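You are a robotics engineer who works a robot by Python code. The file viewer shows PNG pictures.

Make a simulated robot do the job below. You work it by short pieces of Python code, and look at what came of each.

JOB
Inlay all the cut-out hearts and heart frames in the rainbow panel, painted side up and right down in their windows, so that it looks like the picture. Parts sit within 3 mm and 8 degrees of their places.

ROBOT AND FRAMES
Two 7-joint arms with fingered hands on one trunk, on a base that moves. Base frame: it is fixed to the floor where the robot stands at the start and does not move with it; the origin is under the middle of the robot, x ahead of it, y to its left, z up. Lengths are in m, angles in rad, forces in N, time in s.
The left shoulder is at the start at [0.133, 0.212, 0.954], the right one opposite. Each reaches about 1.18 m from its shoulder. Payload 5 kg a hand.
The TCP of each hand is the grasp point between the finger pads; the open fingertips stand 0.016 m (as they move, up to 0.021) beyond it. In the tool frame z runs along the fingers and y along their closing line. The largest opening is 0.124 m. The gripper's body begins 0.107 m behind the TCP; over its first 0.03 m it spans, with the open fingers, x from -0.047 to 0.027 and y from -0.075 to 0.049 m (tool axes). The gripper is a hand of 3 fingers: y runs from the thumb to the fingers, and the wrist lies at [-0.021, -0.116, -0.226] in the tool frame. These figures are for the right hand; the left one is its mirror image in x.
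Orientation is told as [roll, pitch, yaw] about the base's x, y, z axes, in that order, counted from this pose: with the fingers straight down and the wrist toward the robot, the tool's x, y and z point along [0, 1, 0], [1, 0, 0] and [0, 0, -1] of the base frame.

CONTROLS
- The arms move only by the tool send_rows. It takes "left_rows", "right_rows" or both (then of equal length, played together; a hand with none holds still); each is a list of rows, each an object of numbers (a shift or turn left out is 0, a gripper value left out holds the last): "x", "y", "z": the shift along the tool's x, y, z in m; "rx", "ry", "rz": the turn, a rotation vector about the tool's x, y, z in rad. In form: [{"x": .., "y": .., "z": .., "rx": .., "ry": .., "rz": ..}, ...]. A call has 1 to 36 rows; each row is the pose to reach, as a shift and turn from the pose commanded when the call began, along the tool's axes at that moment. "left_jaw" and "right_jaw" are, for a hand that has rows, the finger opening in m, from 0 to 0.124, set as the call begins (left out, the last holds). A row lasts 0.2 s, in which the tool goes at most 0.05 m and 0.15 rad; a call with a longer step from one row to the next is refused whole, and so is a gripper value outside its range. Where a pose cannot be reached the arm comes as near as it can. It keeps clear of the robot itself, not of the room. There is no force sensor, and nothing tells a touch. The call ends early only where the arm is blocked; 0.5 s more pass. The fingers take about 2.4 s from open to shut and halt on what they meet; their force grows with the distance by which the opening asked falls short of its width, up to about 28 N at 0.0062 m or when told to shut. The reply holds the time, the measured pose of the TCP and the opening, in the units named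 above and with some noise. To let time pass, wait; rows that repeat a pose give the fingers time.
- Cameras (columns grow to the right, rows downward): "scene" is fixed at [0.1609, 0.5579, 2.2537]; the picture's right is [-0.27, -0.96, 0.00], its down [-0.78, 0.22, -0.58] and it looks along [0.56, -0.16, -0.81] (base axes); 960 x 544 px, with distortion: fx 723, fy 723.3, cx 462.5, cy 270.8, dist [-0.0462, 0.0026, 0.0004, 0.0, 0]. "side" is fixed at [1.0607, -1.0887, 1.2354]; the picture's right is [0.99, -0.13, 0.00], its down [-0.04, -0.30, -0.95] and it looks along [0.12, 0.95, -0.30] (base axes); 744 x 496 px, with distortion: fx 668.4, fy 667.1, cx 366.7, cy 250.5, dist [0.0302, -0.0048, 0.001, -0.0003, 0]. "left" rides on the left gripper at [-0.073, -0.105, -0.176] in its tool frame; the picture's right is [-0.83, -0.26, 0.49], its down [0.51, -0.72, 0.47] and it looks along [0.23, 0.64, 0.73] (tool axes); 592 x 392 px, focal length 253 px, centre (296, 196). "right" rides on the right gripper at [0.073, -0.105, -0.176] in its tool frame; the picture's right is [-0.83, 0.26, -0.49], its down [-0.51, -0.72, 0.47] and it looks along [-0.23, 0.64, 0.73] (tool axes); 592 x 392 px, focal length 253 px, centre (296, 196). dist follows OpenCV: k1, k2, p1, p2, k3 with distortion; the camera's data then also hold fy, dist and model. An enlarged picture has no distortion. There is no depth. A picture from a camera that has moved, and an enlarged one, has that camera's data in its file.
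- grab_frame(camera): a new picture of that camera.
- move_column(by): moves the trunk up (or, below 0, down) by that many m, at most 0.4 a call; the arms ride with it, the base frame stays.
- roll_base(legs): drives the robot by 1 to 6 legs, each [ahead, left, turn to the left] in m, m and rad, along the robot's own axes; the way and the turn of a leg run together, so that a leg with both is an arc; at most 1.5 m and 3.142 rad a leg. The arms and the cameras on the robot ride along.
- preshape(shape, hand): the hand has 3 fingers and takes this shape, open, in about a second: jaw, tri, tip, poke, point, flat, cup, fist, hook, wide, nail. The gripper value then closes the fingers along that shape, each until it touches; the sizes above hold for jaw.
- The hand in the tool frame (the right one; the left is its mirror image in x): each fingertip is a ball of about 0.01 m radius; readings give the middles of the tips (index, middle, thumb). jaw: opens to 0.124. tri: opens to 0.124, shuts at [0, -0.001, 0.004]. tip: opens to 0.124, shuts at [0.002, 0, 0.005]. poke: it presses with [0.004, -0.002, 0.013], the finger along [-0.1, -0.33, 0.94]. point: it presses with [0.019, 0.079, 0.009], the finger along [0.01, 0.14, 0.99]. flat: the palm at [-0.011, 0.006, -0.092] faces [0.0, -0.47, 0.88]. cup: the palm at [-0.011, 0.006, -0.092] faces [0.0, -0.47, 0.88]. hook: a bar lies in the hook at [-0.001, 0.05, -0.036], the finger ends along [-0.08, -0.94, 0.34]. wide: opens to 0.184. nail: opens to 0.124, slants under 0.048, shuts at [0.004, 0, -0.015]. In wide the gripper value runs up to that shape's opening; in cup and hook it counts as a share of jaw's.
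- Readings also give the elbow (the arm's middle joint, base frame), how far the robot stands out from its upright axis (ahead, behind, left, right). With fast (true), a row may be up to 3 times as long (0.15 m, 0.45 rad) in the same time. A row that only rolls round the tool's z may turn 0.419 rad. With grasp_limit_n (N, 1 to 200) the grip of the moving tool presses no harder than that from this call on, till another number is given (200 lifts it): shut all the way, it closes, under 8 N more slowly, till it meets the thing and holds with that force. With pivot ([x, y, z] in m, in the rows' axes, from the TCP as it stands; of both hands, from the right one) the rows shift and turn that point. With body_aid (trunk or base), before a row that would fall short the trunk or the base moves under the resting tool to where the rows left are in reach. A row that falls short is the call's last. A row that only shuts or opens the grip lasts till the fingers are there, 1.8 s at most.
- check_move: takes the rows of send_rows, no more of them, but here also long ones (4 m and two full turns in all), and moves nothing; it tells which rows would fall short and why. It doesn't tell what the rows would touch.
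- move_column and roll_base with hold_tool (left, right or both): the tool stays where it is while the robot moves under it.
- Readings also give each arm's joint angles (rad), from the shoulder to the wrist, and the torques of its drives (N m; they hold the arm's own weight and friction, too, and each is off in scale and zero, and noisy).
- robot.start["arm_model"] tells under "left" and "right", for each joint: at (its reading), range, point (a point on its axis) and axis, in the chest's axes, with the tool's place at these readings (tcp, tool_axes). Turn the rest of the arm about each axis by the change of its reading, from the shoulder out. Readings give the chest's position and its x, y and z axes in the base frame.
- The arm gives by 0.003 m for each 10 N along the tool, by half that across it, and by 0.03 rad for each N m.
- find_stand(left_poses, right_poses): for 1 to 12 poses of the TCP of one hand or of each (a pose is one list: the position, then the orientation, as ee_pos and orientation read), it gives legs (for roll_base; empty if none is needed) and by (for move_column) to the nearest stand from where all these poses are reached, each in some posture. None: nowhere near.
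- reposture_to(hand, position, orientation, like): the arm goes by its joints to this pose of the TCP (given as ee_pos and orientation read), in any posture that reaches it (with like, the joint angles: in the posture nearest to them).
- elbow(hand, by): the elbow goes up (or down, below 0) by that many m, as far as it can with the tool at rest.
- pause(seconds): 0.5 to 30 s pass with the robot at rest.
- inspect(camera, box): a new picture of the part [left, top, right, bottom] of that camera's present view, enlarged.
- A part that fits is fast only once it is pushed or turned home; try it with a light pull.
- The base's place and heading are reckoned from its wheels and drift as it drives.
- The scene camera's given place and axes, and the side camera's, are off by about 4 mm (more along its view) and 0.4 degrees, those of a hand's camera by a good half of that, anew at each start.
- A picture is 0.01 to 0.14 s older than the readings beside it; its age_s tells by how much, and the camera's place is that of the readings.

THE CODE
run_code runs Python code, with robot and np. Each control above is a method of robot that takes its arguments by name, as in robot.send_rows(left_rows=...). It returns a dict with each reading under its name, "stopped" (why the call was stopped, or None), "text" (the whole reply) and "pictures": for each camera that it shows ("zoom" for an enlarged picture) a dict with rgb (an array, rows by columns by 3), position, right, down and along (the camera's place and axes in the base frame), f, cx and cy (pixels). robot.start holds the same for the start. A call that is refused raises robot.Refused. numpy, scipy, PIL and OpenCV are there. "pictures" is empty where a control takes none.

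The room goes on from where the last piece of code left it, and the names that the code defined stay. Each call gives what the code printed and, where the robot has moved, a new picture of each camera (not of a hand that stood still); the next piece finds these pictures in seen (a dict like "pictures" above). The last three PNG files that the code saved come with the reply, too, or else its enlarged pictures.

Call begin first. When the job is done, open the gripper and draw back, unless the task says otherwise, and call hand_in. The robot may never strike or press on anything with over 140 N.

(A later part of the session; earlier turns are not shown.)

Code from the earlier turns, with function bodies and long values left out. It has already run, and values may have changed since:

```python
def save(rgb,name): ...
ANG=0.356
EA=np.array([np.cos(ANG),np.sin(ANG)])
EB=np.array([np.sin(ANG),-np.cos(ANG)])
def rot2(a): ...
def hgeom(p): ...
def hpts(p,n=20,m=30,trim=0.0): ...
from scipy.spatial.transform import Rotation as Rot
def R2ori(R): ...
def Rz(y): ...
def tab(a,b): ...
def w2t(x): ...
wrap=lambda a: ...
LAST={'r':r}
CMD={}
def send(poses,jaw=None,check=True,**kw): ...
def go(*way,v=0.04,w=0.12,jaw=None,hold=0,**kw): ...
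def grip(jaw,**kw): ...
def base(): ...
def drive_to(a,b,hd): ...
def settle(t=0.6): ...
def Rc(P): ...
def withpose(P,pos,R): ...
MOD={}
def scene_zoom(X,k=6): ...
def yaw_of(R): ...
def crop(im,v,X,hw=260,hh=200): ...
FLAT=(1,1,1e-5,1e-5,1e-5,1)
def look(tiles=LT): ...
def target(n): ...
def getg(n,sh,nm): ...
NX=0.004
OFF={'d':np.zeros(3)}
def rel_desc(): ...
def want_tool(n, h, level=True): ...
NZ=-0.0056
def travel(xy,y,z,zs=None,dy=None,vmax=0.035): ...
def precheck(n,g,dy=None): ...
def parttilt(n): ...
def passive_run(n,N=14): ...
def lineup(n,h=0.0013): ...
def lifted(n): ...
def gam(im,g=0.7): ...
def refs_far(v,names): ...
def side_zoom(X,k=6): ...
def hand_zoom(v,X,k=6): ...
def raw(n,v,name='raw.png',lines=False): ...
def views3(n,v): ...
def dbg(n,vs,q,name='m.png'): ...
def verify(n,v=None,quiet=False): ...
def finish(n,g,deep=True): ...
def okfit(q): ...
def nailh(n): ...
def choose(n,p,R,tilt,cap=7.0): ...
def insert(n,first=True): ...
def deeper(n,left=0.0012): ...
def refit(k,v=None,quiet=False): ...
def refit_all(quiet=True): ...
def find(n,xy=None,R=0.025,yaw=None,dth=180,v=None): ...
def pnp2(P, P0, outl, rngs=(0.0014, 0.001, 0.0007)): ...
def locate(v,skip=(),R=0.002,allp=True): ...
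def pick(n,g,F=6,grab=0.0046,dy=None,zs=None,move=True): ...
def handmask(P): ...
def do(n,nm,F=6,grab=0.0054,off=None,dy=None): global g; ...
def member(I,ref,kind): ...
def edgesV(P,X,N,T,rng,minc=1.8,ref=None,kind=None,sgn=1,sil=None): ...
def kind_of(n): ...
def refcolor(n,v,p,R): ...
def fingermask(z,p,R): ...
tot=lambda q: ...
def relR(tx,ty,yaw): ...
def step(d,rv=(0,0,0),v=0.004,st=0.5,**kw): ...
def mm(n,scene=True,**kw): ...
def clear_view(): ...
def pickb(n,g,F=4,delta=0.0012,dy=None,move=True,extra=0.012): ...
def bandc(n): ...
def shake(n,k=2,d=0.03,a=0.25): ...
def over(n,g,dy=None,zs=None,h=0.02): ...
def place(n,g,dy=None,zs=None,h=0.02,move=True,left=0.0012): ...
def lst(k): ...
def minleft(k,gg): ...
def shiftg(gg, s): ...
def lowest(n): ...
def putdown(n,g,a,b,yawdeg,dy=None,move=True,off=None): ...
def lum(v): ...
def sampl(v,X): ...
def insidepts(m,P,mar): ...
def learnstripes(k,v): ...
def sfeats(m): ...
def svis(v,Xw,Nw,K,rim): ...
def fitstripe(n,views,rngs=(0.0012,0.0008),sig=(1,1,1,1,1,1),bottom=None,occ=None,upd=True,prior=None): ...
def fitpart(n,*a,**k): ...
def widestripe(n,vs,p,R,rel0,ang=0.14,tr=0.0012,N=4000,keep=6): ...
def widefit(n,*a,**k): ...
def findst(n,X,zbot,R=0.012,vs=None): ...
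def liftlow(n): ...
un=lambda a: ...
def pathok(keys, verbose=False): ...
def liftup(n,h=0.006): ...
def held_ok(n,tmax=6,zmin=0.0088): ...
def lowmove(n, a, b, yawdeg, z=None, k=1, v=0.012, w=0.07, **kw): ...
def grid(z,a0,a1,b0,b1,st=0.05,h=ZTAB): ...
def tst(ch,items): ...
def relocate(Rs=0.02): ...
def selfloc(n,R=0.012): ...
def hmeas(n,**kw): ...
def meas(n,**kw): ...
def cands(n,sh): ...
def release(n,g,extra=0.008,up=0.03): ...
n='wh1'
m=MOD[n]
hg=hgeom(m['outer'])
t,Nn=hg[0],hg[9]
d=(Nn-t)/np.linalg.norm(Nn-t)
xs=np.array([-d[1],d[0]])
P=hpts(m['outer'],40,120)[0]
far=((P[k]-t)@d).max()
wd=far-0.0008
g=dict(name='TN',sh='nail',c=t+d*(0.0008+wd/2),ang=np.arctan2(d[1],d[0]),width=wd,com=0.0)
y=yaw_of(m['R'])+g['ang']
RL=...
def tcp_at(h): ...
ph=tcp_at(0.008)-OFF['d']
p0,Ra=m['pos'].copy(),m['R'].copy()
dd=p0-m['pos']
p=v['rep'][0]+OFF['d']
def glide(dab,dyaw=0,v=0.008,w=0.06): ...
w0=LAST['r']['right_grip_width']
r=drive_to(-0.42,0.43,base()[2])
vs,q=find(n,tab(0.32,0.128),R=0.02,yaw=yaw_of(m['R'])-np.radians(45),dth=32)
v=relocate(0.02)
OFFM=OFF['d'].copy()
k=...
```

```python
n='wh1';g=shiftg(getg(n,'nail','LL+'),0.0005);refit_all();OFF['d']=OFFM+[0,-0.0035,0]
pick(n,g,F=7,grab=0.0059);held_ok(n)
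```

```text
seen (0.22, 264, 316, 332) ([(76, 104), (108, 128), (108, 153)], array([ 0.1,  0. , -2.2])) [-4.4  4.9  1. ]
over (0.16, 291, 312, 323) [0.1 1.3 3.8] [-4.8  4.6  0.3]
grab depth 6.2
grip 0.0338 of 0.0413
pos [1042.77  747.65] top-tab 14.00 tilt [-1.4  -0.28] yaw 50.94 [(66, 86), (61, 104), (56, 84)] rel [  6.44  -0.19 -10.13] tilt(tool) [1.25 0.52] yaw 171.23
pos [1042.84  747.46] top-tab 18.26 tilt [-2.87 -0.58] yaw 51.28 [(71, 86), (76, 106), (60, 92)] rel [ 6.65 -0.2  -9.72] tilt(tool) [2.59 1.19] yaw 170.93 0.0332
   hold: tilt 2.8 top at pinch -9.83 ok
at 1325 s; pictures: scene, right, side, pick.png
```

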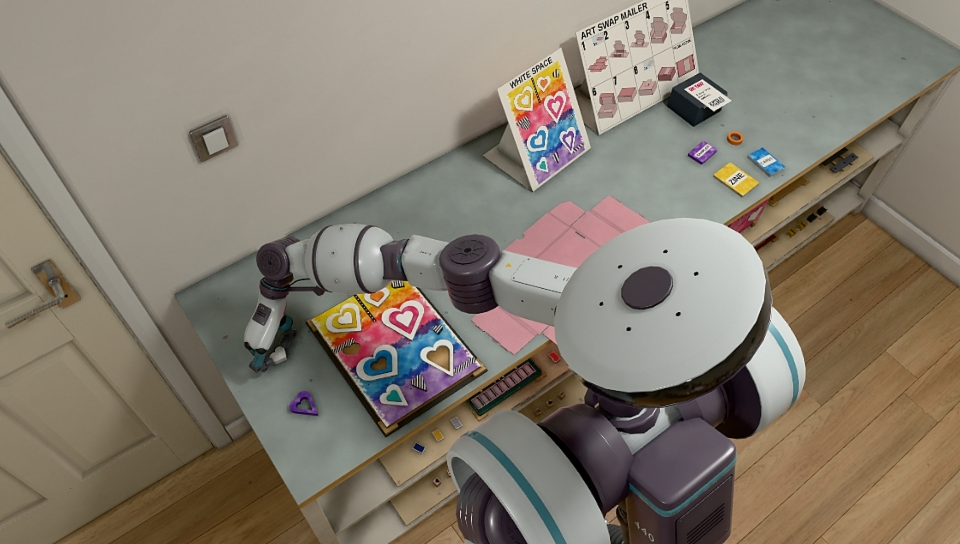

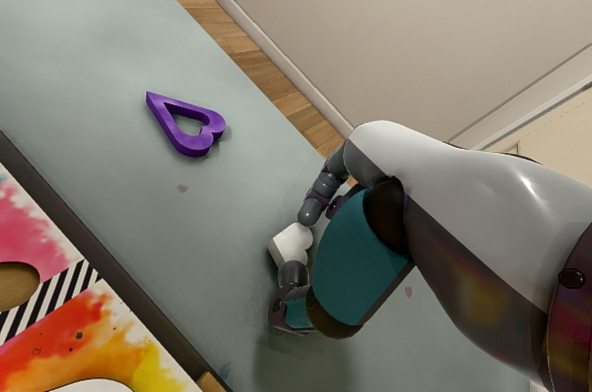

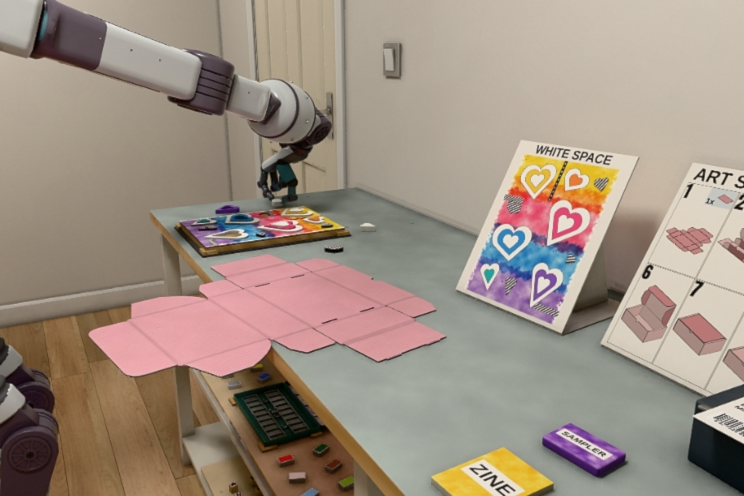

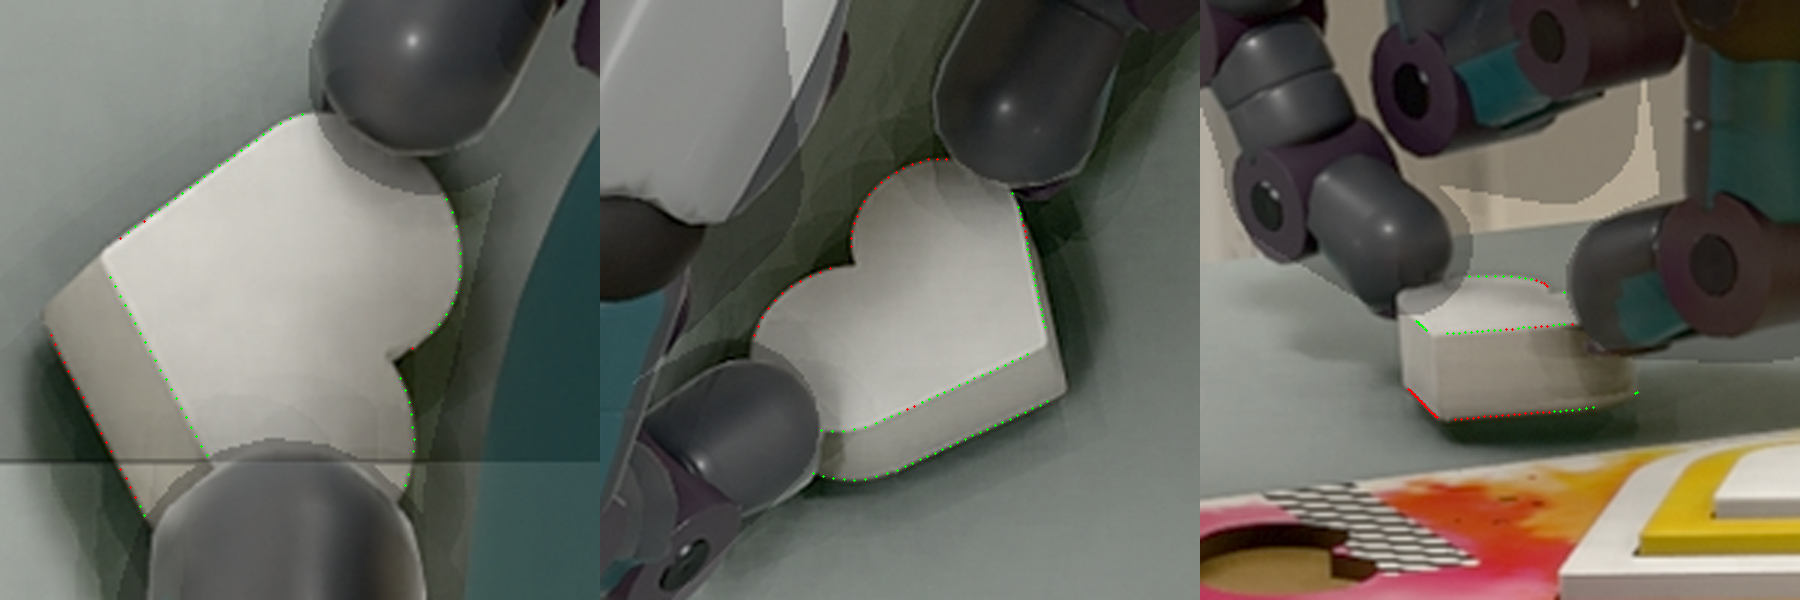

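```python
def aim(n):
    ta,tb=w2t(target(n)[0][:2]);return ta,tb,np.degrees(un(R2ori(want_tool(n,0,False)[1])[2])-ANG)
ta,tb,yt=aim(n)
ok=lowmove(n,0.26,0.14,yt,zmin=0.008,v=0.01)
if ok:
    step([0,0,0.843-CMD['p'][2]],v=0.004);ok=lowmove(n,ta,tb,yt,zmin=0.008,k=2,v=0.01,tmax=8)
if ok: mm(n)
```

```text
[0.2623 0.1396] bottom 3.1 [(65, 85), (106, 128), (65, 78)] 225 rel [ 6.61 -0.35 -9.68] tilt(tool) [3.04 0.89] yaw 170.68 0.0332
   hold: tilt 3.2 top at pinch -9.81 ok
[0.2161 0.2176] bottom 35.4 [(66, 86), (90, 104), (66, 74)] 627 rel [ 6.71  0.01 -9.21] tilt(tool) [4.36 1.56] yaw 170.94 0.0328
   hold: tilt 4.6 top at pinch -9.41 ok
[0.1694 0.2966] bottom 35.9 [(54, 86), (69, 83), (51, 77)] 566 rel [ 6.73 -0.   -9.45] tilt(tool) [5.05 0.75] yaw 171.02 0.0328
   hold: tilt 5.1 top at pinch -9.69 ok
dxy(grid) [2.31 3.57] dyaw 0.08 tilt [-4.4 -3.1] | overlap 3.71 | bottom over rim 9.18..12.14 | over floor 21.71 [(53, 85), (71, 83), (51, 77)] 549 | rel [ 6.8 -0.  -9.5] [5.2 0.7]
at 1338 s; pictures: scene, right, side, m.png
```

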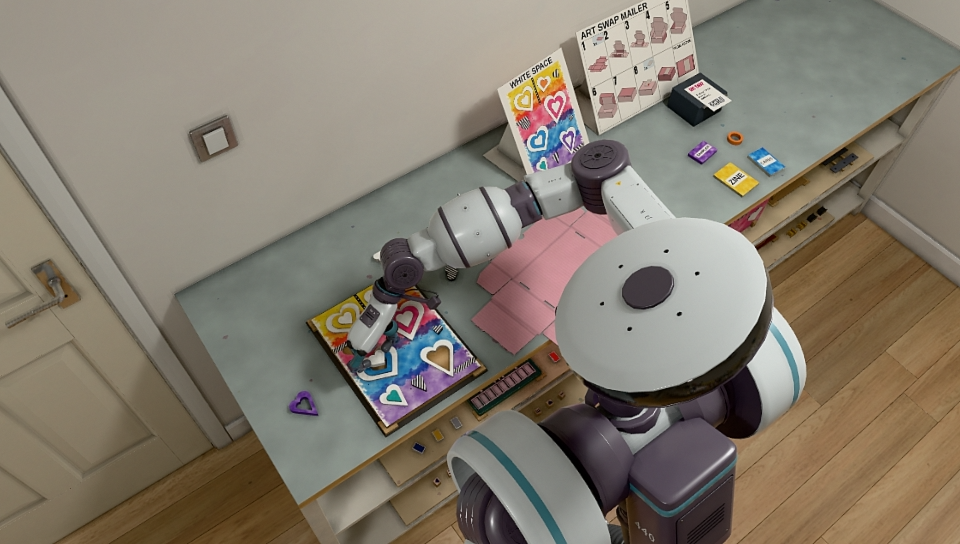

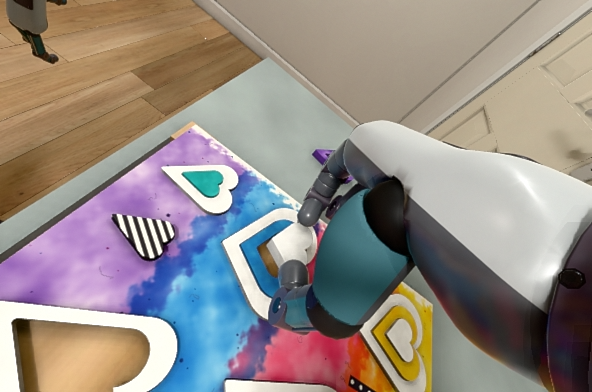

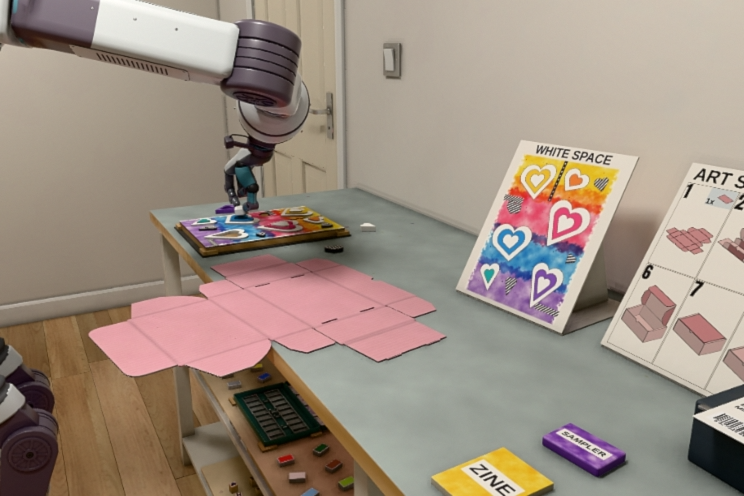

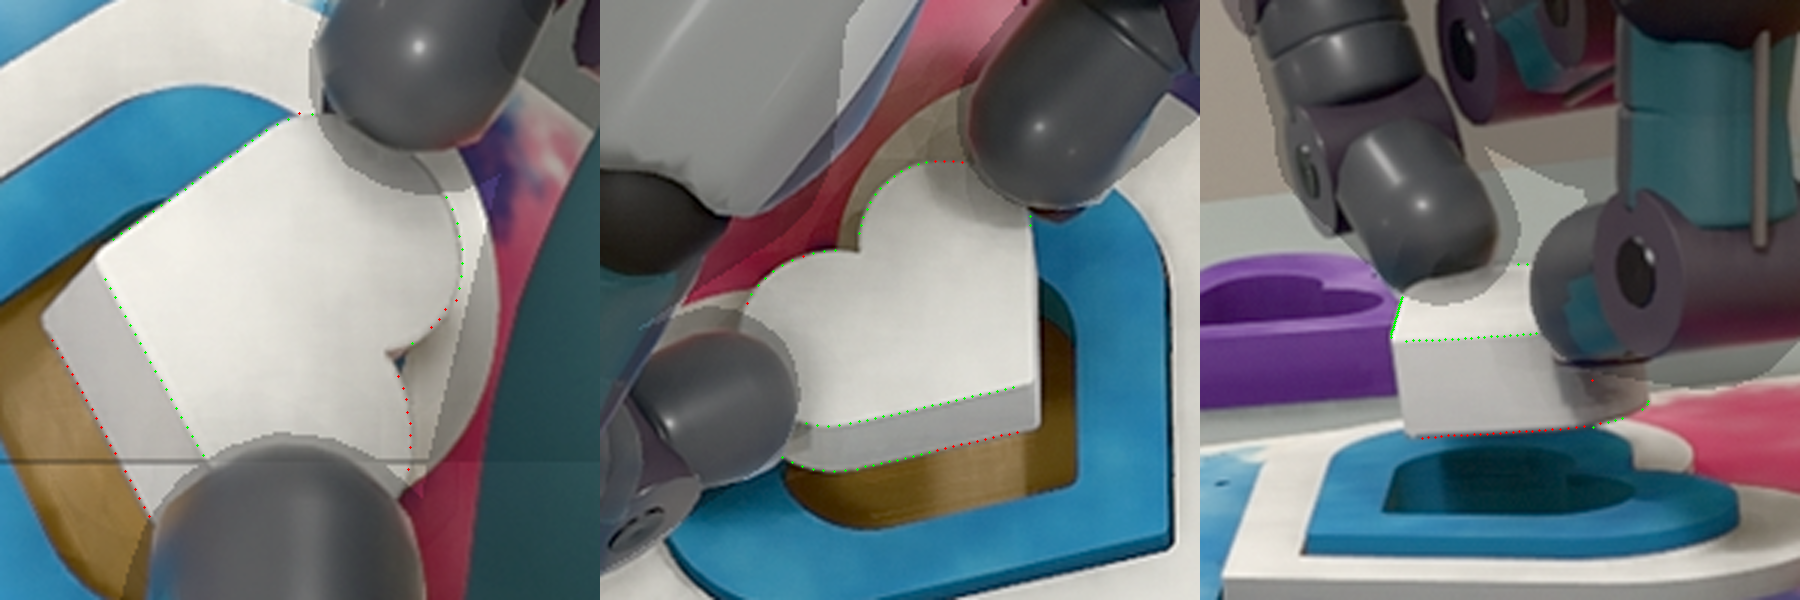

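```python
place(n,g,move=False)
```

```text
dxy(grid) [2.31 3.57] dyaw 0.02 tilt [-4.4 -2.9] | overlap 3.70 | bottom over rim 9.19..12.11 | over floor 21.68 [(54, 86), (70, 83), (51, 78)] 553 | rel [ 6.7 -0.  -9.5] [5.1 0.7] 
refit blue [(92, 94), (172, 178), (57, 79)] [-0.01  0.02 -3.77]
dxy(grid) [ 0.04 -0.04] dyaw -0.28 tilt [-3.5 -2.1] | overlap -0.37 | bottom over rim 2.43..4.72 | over floor 14.57 [(64, 85), (71, 84), (72, 81)] 451 | rel [ 7.2 -0.1 -8.8] [9.2 1.7] 
dxy(grid) [0.31 0.35] dyaw -0.01 tilt [-2.9 -2.3] | overlap -0.05 | bottom over rim 1.13..3.17 | over floor 13.20 [(80, 85), (67, 85), (52, 81)] 440 | rel [ 7.1  0.  -8.7] [10.6  1.1] 
dxy(grid) [0.21 0.37] dyaw 0.29 tilt [-2.4 -1.9] | overlap -0.03 | bottom over rim -0.16..1.50 | over floor 11.70 [(66, 72), (59, 62), (51, 66)] 427 | rel [ 7.   0.1 -8.4] [9.9 1. ] 
dxy(grid) [0.13 0.4 ] dyaw -0.20 tilt [-2.4 -1.8] | overlap -0.11 | bottom over rim -0.17..1.49 | over floor 11.69 [(66, 71), (58, 61), (53, 65)] 436 | rel [ 7.1  0.1 -8.4] [9.9 1. ] 
dxy(grid) [0.12 0.42] dyaw -0.14 tilt [-2.2 -1.8] | overlap -0.09 | bottom over rim -1.23..0.31 | over floor 10.58 [(66, 66), (56, 57), (47, 47)] 430 | rel [ 7.   0.1 -8.3] [9.7 0.8] 
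dxy(grid) [0.1  0.39] dyaw -0.19 tilt [-2.2 -1.8] | overlap -0.12 | bottom over rim -2.14..-0.62 | over floor 9.66 [(66, 66), (55, 57), (47, 47)] 425 | rel [ 7.   0.1 -8.4] [9.7 0.9] 
dxy(grid) [-0.12  0.38] dyaw -0.24 tilt [-2.2 -1.4] | overlap -0.18 | bottom over rim -10.38..-8.91 | over floor 1.36 [(64, 64), (56, 56), (47, 48)] 408 | rel [ 7.   0.1 -8.4] [9.4 1.2] 
wh1 dxy(grid) [0.04 0.47] dyaw -0.54 tilt [-0.2 -0.4] | overlap -0.04 | bottom over rim -11.25..-10.98 | over floor -0.14 [(70, 70), (72, 72), (94, 94)] [0.02 0.03 0.03 1.8  2.7  2.73] (0.2, 472, 612, 642)
SEATED dxy(grid) [0.01 0.31] dyaw -0.57 tilt [ 0. -0.] | overlap -0.19 | bottom over rim -10.98..-10.98 | over floor -0.01
at 1351 s; pictures: scene, right, side, m.png
```

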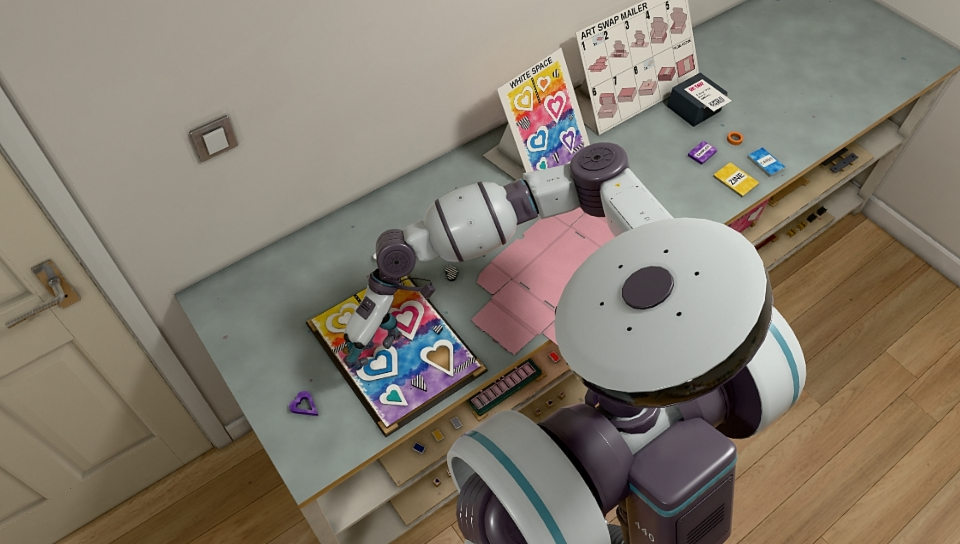

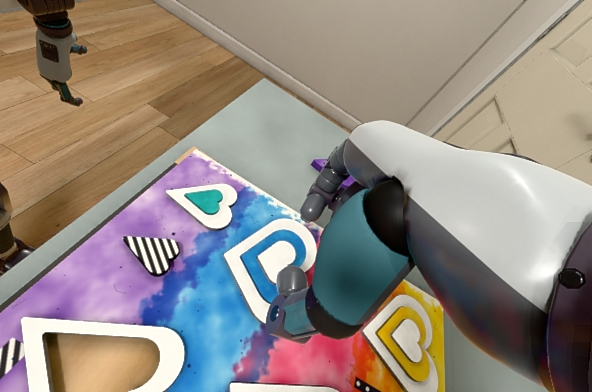

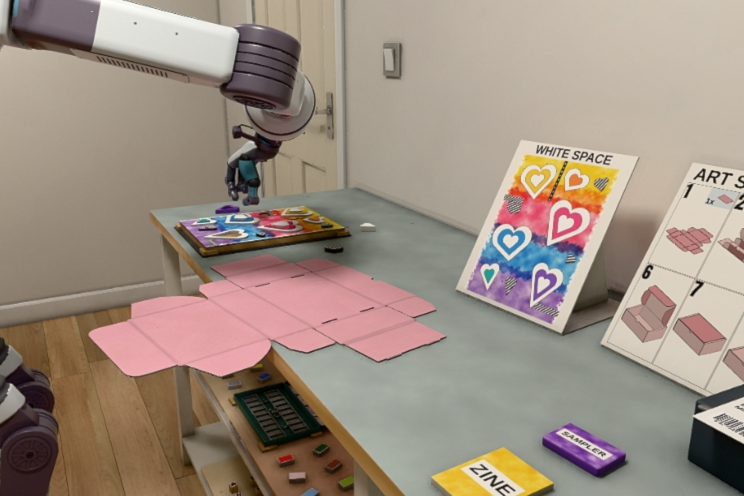

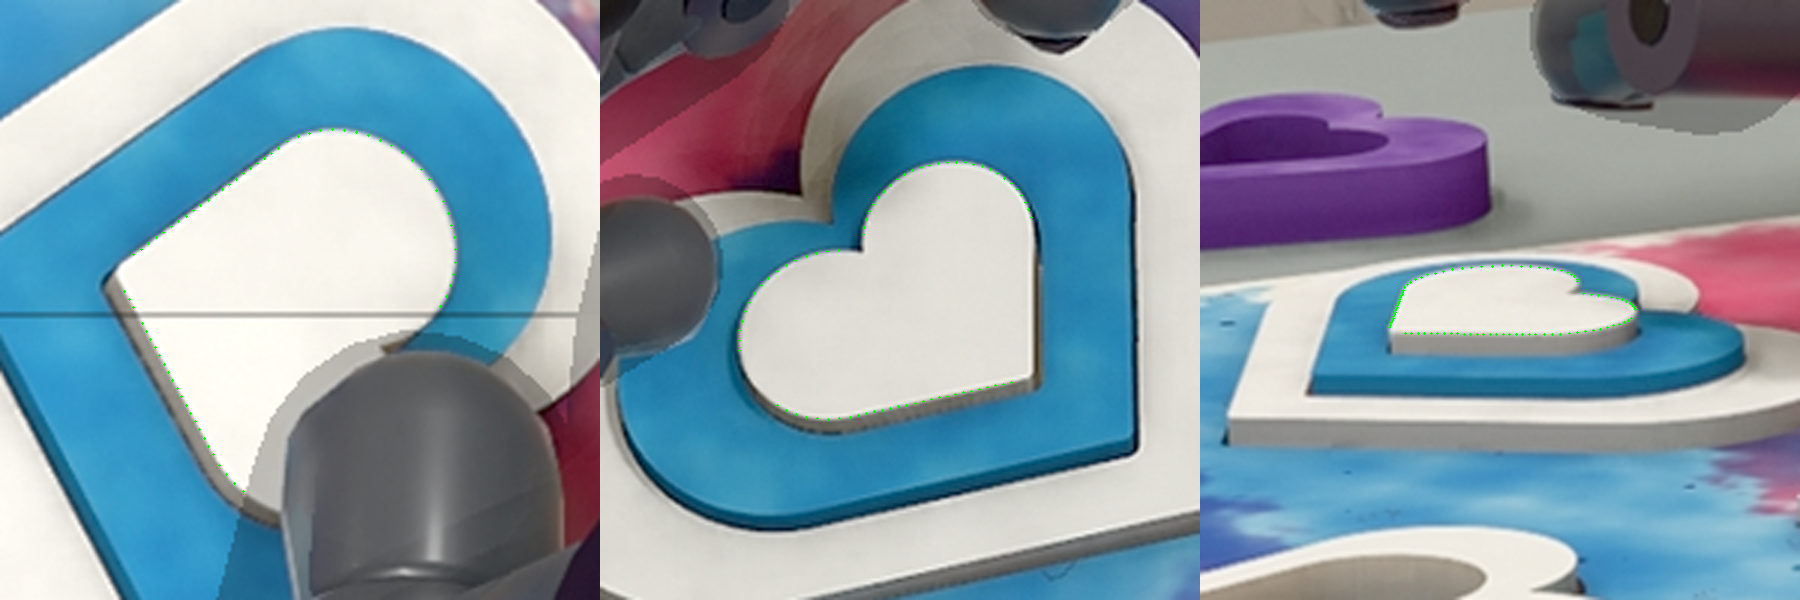

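```python
n='purple';g=shiftg(getg(n,'nail','S2f'),0.001);refit_all();OFF['d']=OFFM+[0,-0.003,0]
if precheck(n,g):
    pick(n,g,F=7,grab=0.0055)
    if held_ok(n,zmin=0.008):
        ta,tb,yt=aim(n);ok=lowmove(n,0.15,0.125,yt,zmin=0.008,v=0.008)
```

```text
purple S2f OK
seen (0.14, 262, 300, 326) ([(194, 194), (116, 119), (227, 231)], array([ 0. , -0. , -2.5])) [-4.7  4.2  1.1]
over (0.15, 218, 263, 270) [ 0.  -0.9  4.1] [-4.1  4.8 -0. ]
grab depth 5.9
grip 0.0433 of 0.0503
pos [910.92 710.14] top-tab 10.89 tilt [-0.01  0.06] yaw 41.34 [(143, 143), (51, 68), (182, 185)] rel [  6.56   5.78 -10.15] tilt(tool) [0.14 0.09] yaw -153.61
pos [910.67 709.95] top-tab 14.48 tilt [-1.81 -4.13] yaw 41.35 [(147, 147), (42, 71), (198, 199)] rel [ 6.72  5.83 -8.98] tilt(tool) [4.63 0.2 ] yaw -153.61 0.0429
   hold: tilt 4.6 top at pinch -9.22 ok
[0.1505 0.1249] bottom 0.4 [(104, 148), (137, 142), (174, 179)] 45 rel [ 6.72  5.36 -9.21] tilt(tool) [5.21 0.19] yaw -153.46 0.0429
   hold: tilt 5.2 top at pinch -9.48 ok
at 1367 s; pictures: scene, right, side, pick.png, m.png
```

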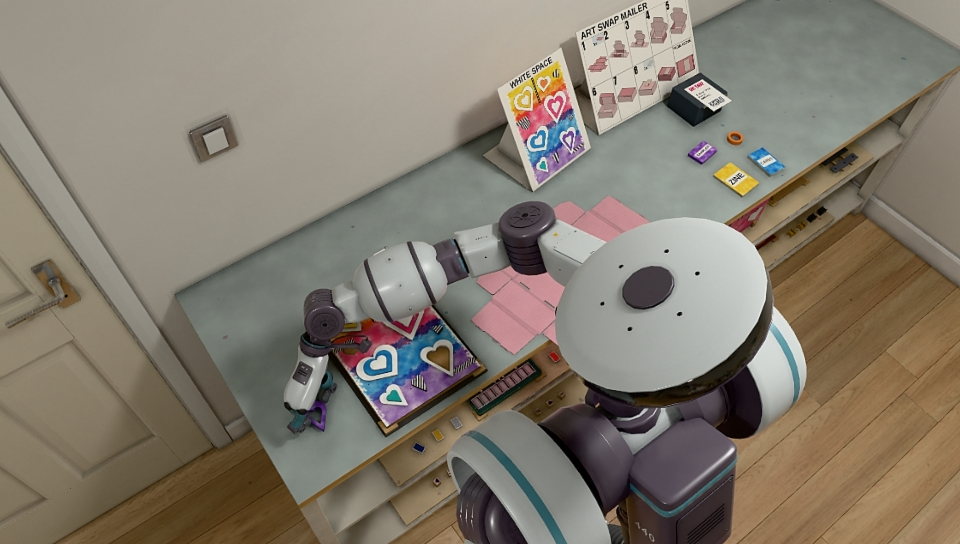

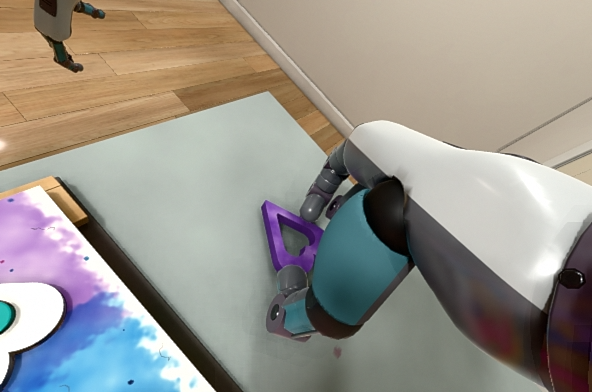

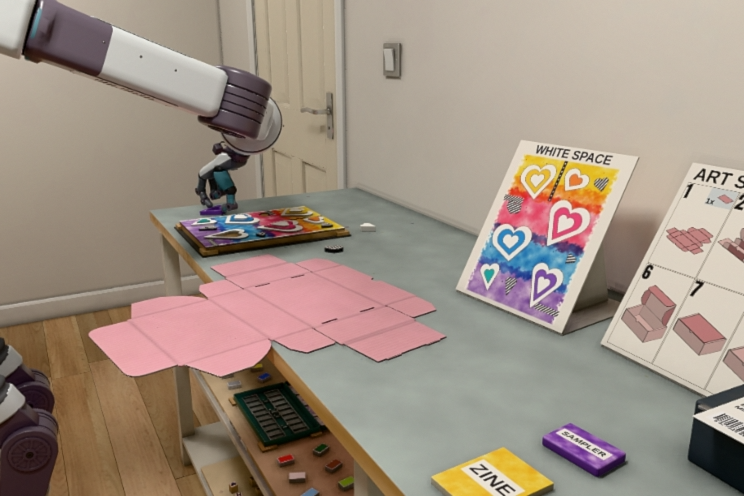

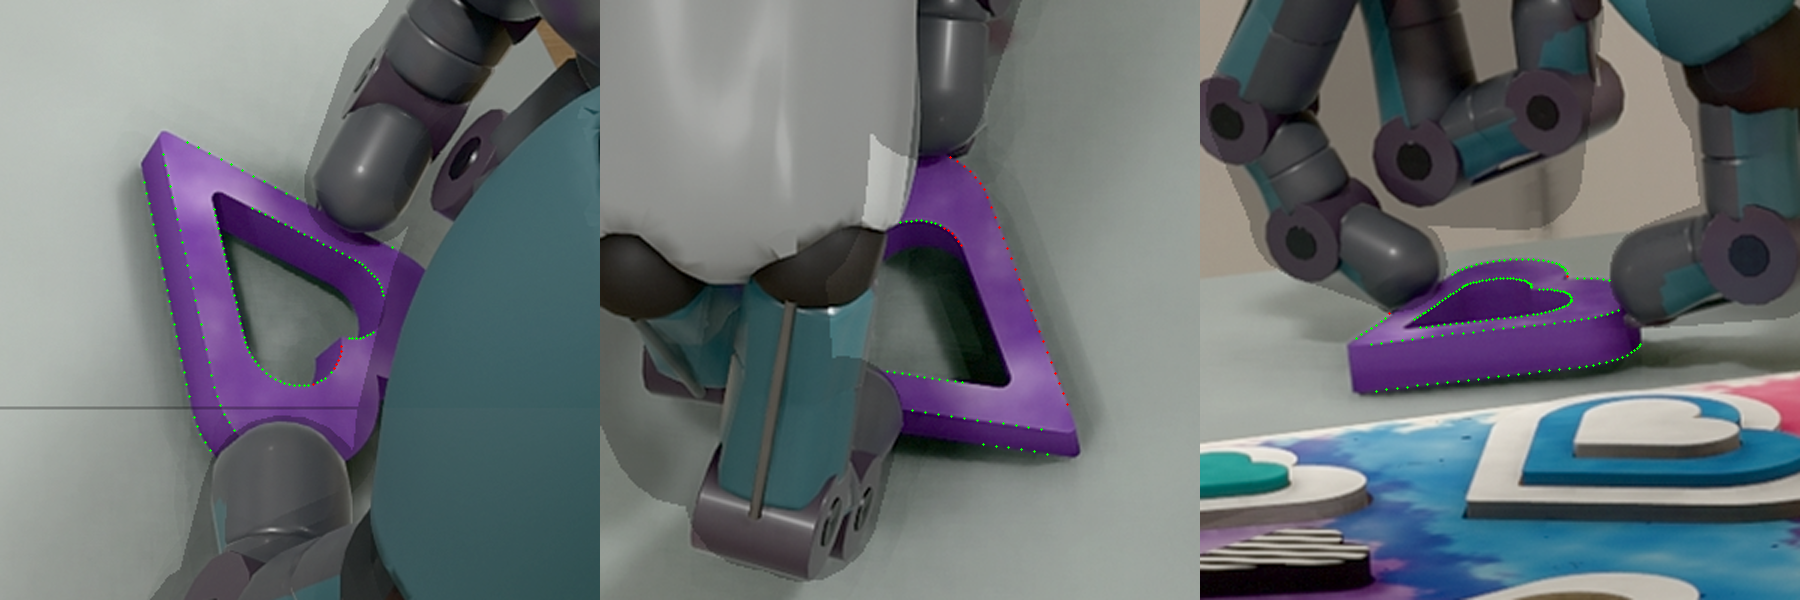

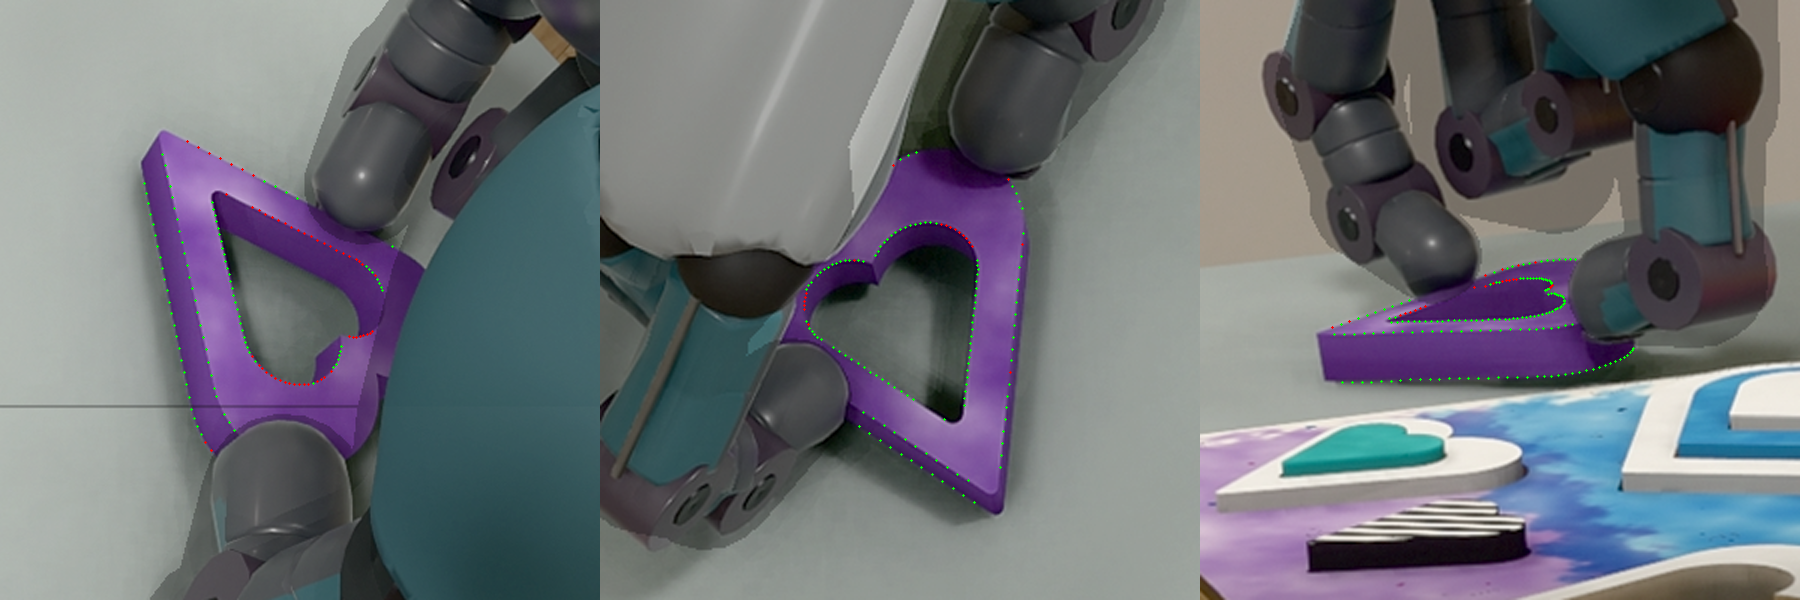

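```python
step([0,0,0.006],v=0.002);vs,q,p,R=meas(n);print(lowest(n),rel_desc(),q['good']);held_ok(n)
ok=lowmove(n,0.19,0.125,yt,zmin=0.008,v=0.008,tmax=8) and lowmove(n,0.15,0.135,yt,zmin=0.008,v=0.008,tmax=8)
```

```text
(np.float64(0.0053867484388494535), np.float64(0.01224651825307388)) rel [ 6.78  5.35 -9.26] tilt(tool) [6.33 0.4 ] yaw -153.38 [(137, 147), (136, 139), (177, 179)]
   hold: tilt 6.4 top at pinch -9.61 WEAK
[0.1914 0.1246] bottom 6.0 [(139, 147), (86, 150), (174, 174)] 40 rel [ 6.85  5.74 -8.73] tilt(tool) [6.35 0.3 ] yaw -153.51 0.0429
   hold: tilt 6.4 top at pinch -9.08 ok
[0.1514 0.1348] bottom 5.7 [(142, 147), (81, 143), (177, 178)] 85 rel [ 6.81  5.68 -8.69] tilt(tool) [6.75 0.4 ] yaw -153.47 0.0429
   hold: tilt 6.8 top at pinch -9.06 ok
at 1373 s; pictures: scene, right, side, m.png
```

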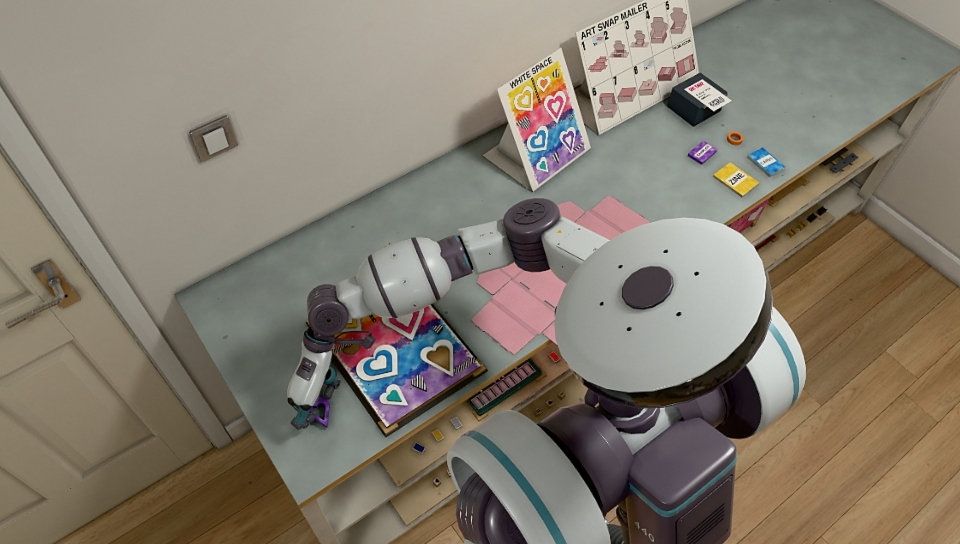

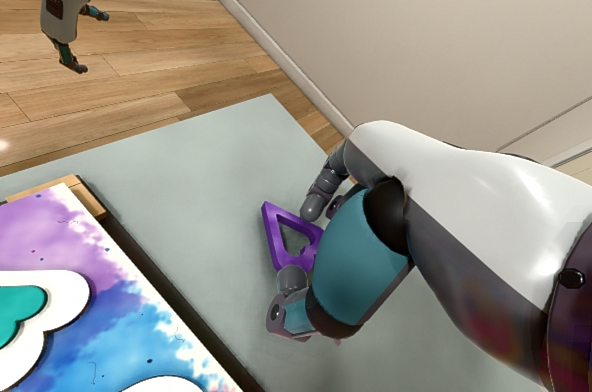

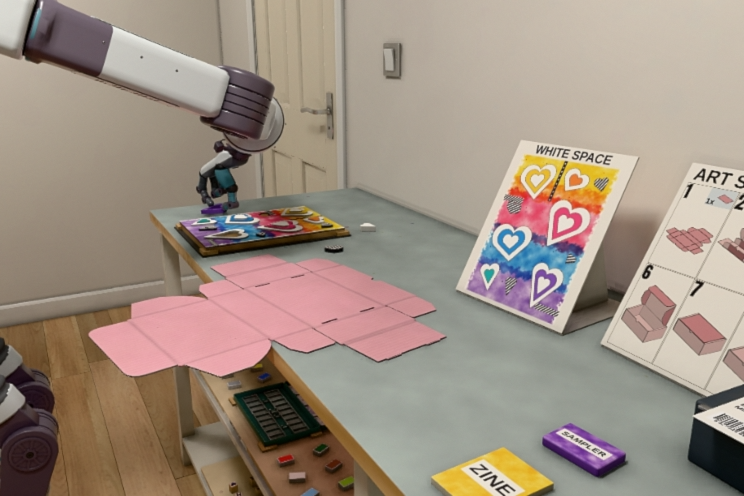

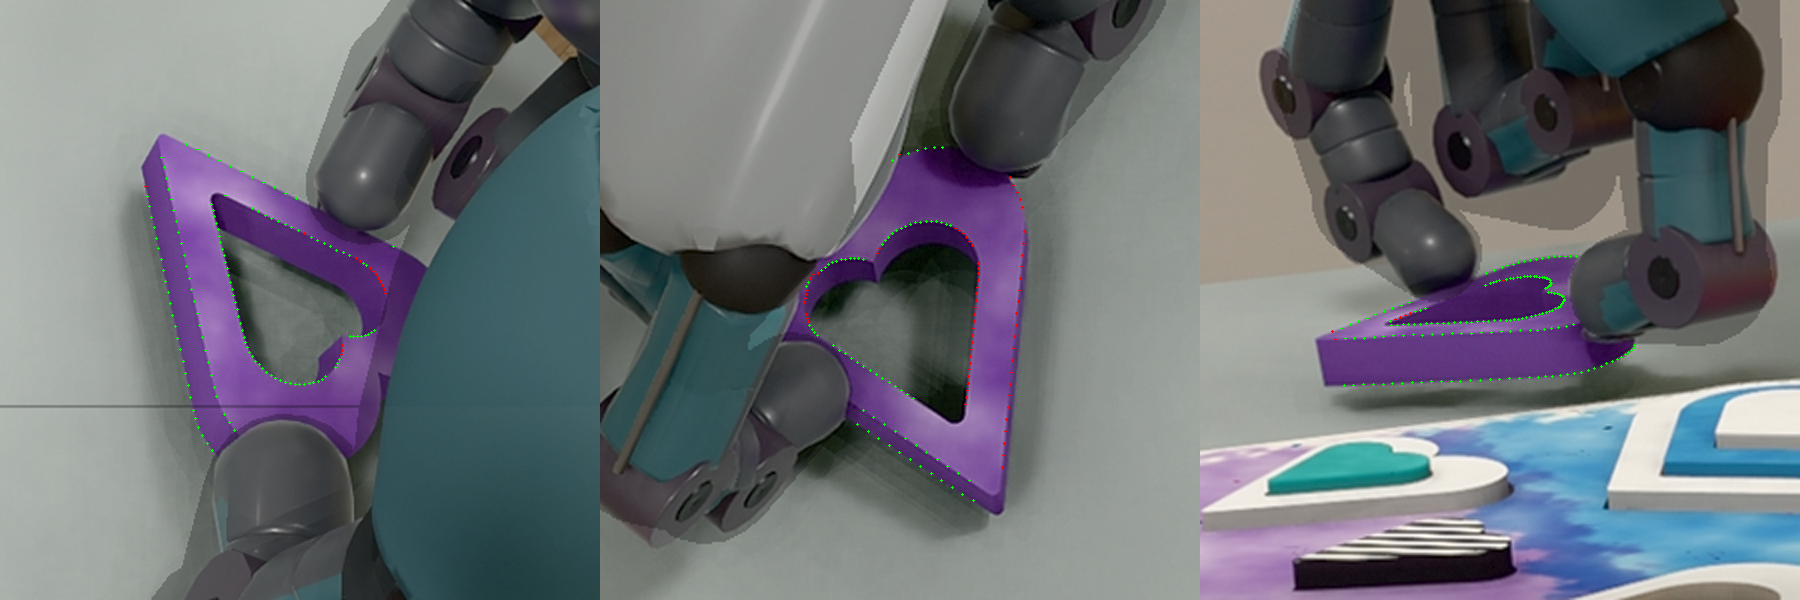

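```python
putdown(n,g,0,0,0,move=False)
g=shiftg(getg(n,'nail','S2f'),0.0033);pick(n,g,F=7,grab=0.0055,zs=0.83);held_ok(n)
step([0,0,0.004],v=0.002);ta,tb,yt=aim(n);ok=lowmove(n,0.19,0.135,yt,zmin=0.008,v=0.008,tmax=8) and lowmove(n,0.14,0.135,yt,zmin=0.008,v=0.008,tmax=8)
```

```text
pos [882.61 678.87] top-tab 20.49 tilt [-5.34 -4.23] yaw 16.57 [(142, 147), (83, 144), (177, 178)] (0.18, 86, 108, 112) bottom 5.7..13.1 rel [ 6.81  5.68 -8.69] tilt(tool) [6.76 0.39] yaw -153.47
down pos [882.83 678.43] top-tab 10.99 tilt [ 0. -0.] yaw 15.90 [(193, 200), (207, 208), (213, 221)]
seen (0.13, 252, 279, 289) ([(185, 185), (188, 189), (210, 216)], array([-0. , -0.1, -0.1])) [-3.8  4.5  0.9]
over (0.14, 212, 239, 249) [-0.3 -1.3  4.7] [-3.6  4.9  1.4]
grab depth 5.3
grip 0.0434 of 0.0503
pos [882.65 678.52] top-tab 10.98 tilt [0.26 0.02] yaw 16.54 [(134, 135), (135, 140), (133, 139)] rel [  3.73   5.56 -10.6 ] tilt(tool) [-0.15 -0.27] yaw -153.94
pos [882.42 679.18] top-tab 15.29 tilt [-3.04 -1.55] yaw 16.35 [(132, 136), (142, 143), (115, 144)] rel [ 4.02  5.7  -9.73] tilt(tool) [3.29 0.77] yaw -153.76 0.0432
   hold: tilt 3.4 top at pinch -9.81 ok
[0.1914 0.1349] bottom 5.6 [(134, 136), (93, 126), (170, 170)] 63 rel [ 3.99  5.83 -9.52] tilt(tool) [4.45 1.1 ] yaw -153.56 0.0432
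   hold: tilt 4.6 top at pinch -9.63 ok
[0.1424 0.1342] bottom 5.3 [(101, 139), (73, 124), (164, 167)] 83 rel [ 3.83  5.75 -9.29] tilt(tool) [4.95 1.11] yaw -153.56 0.0432
   hold: tilt 5.1 top at pinch -9.39 ok
at 1394 s; pictures: scene, right, side, pick.png, m.png
```

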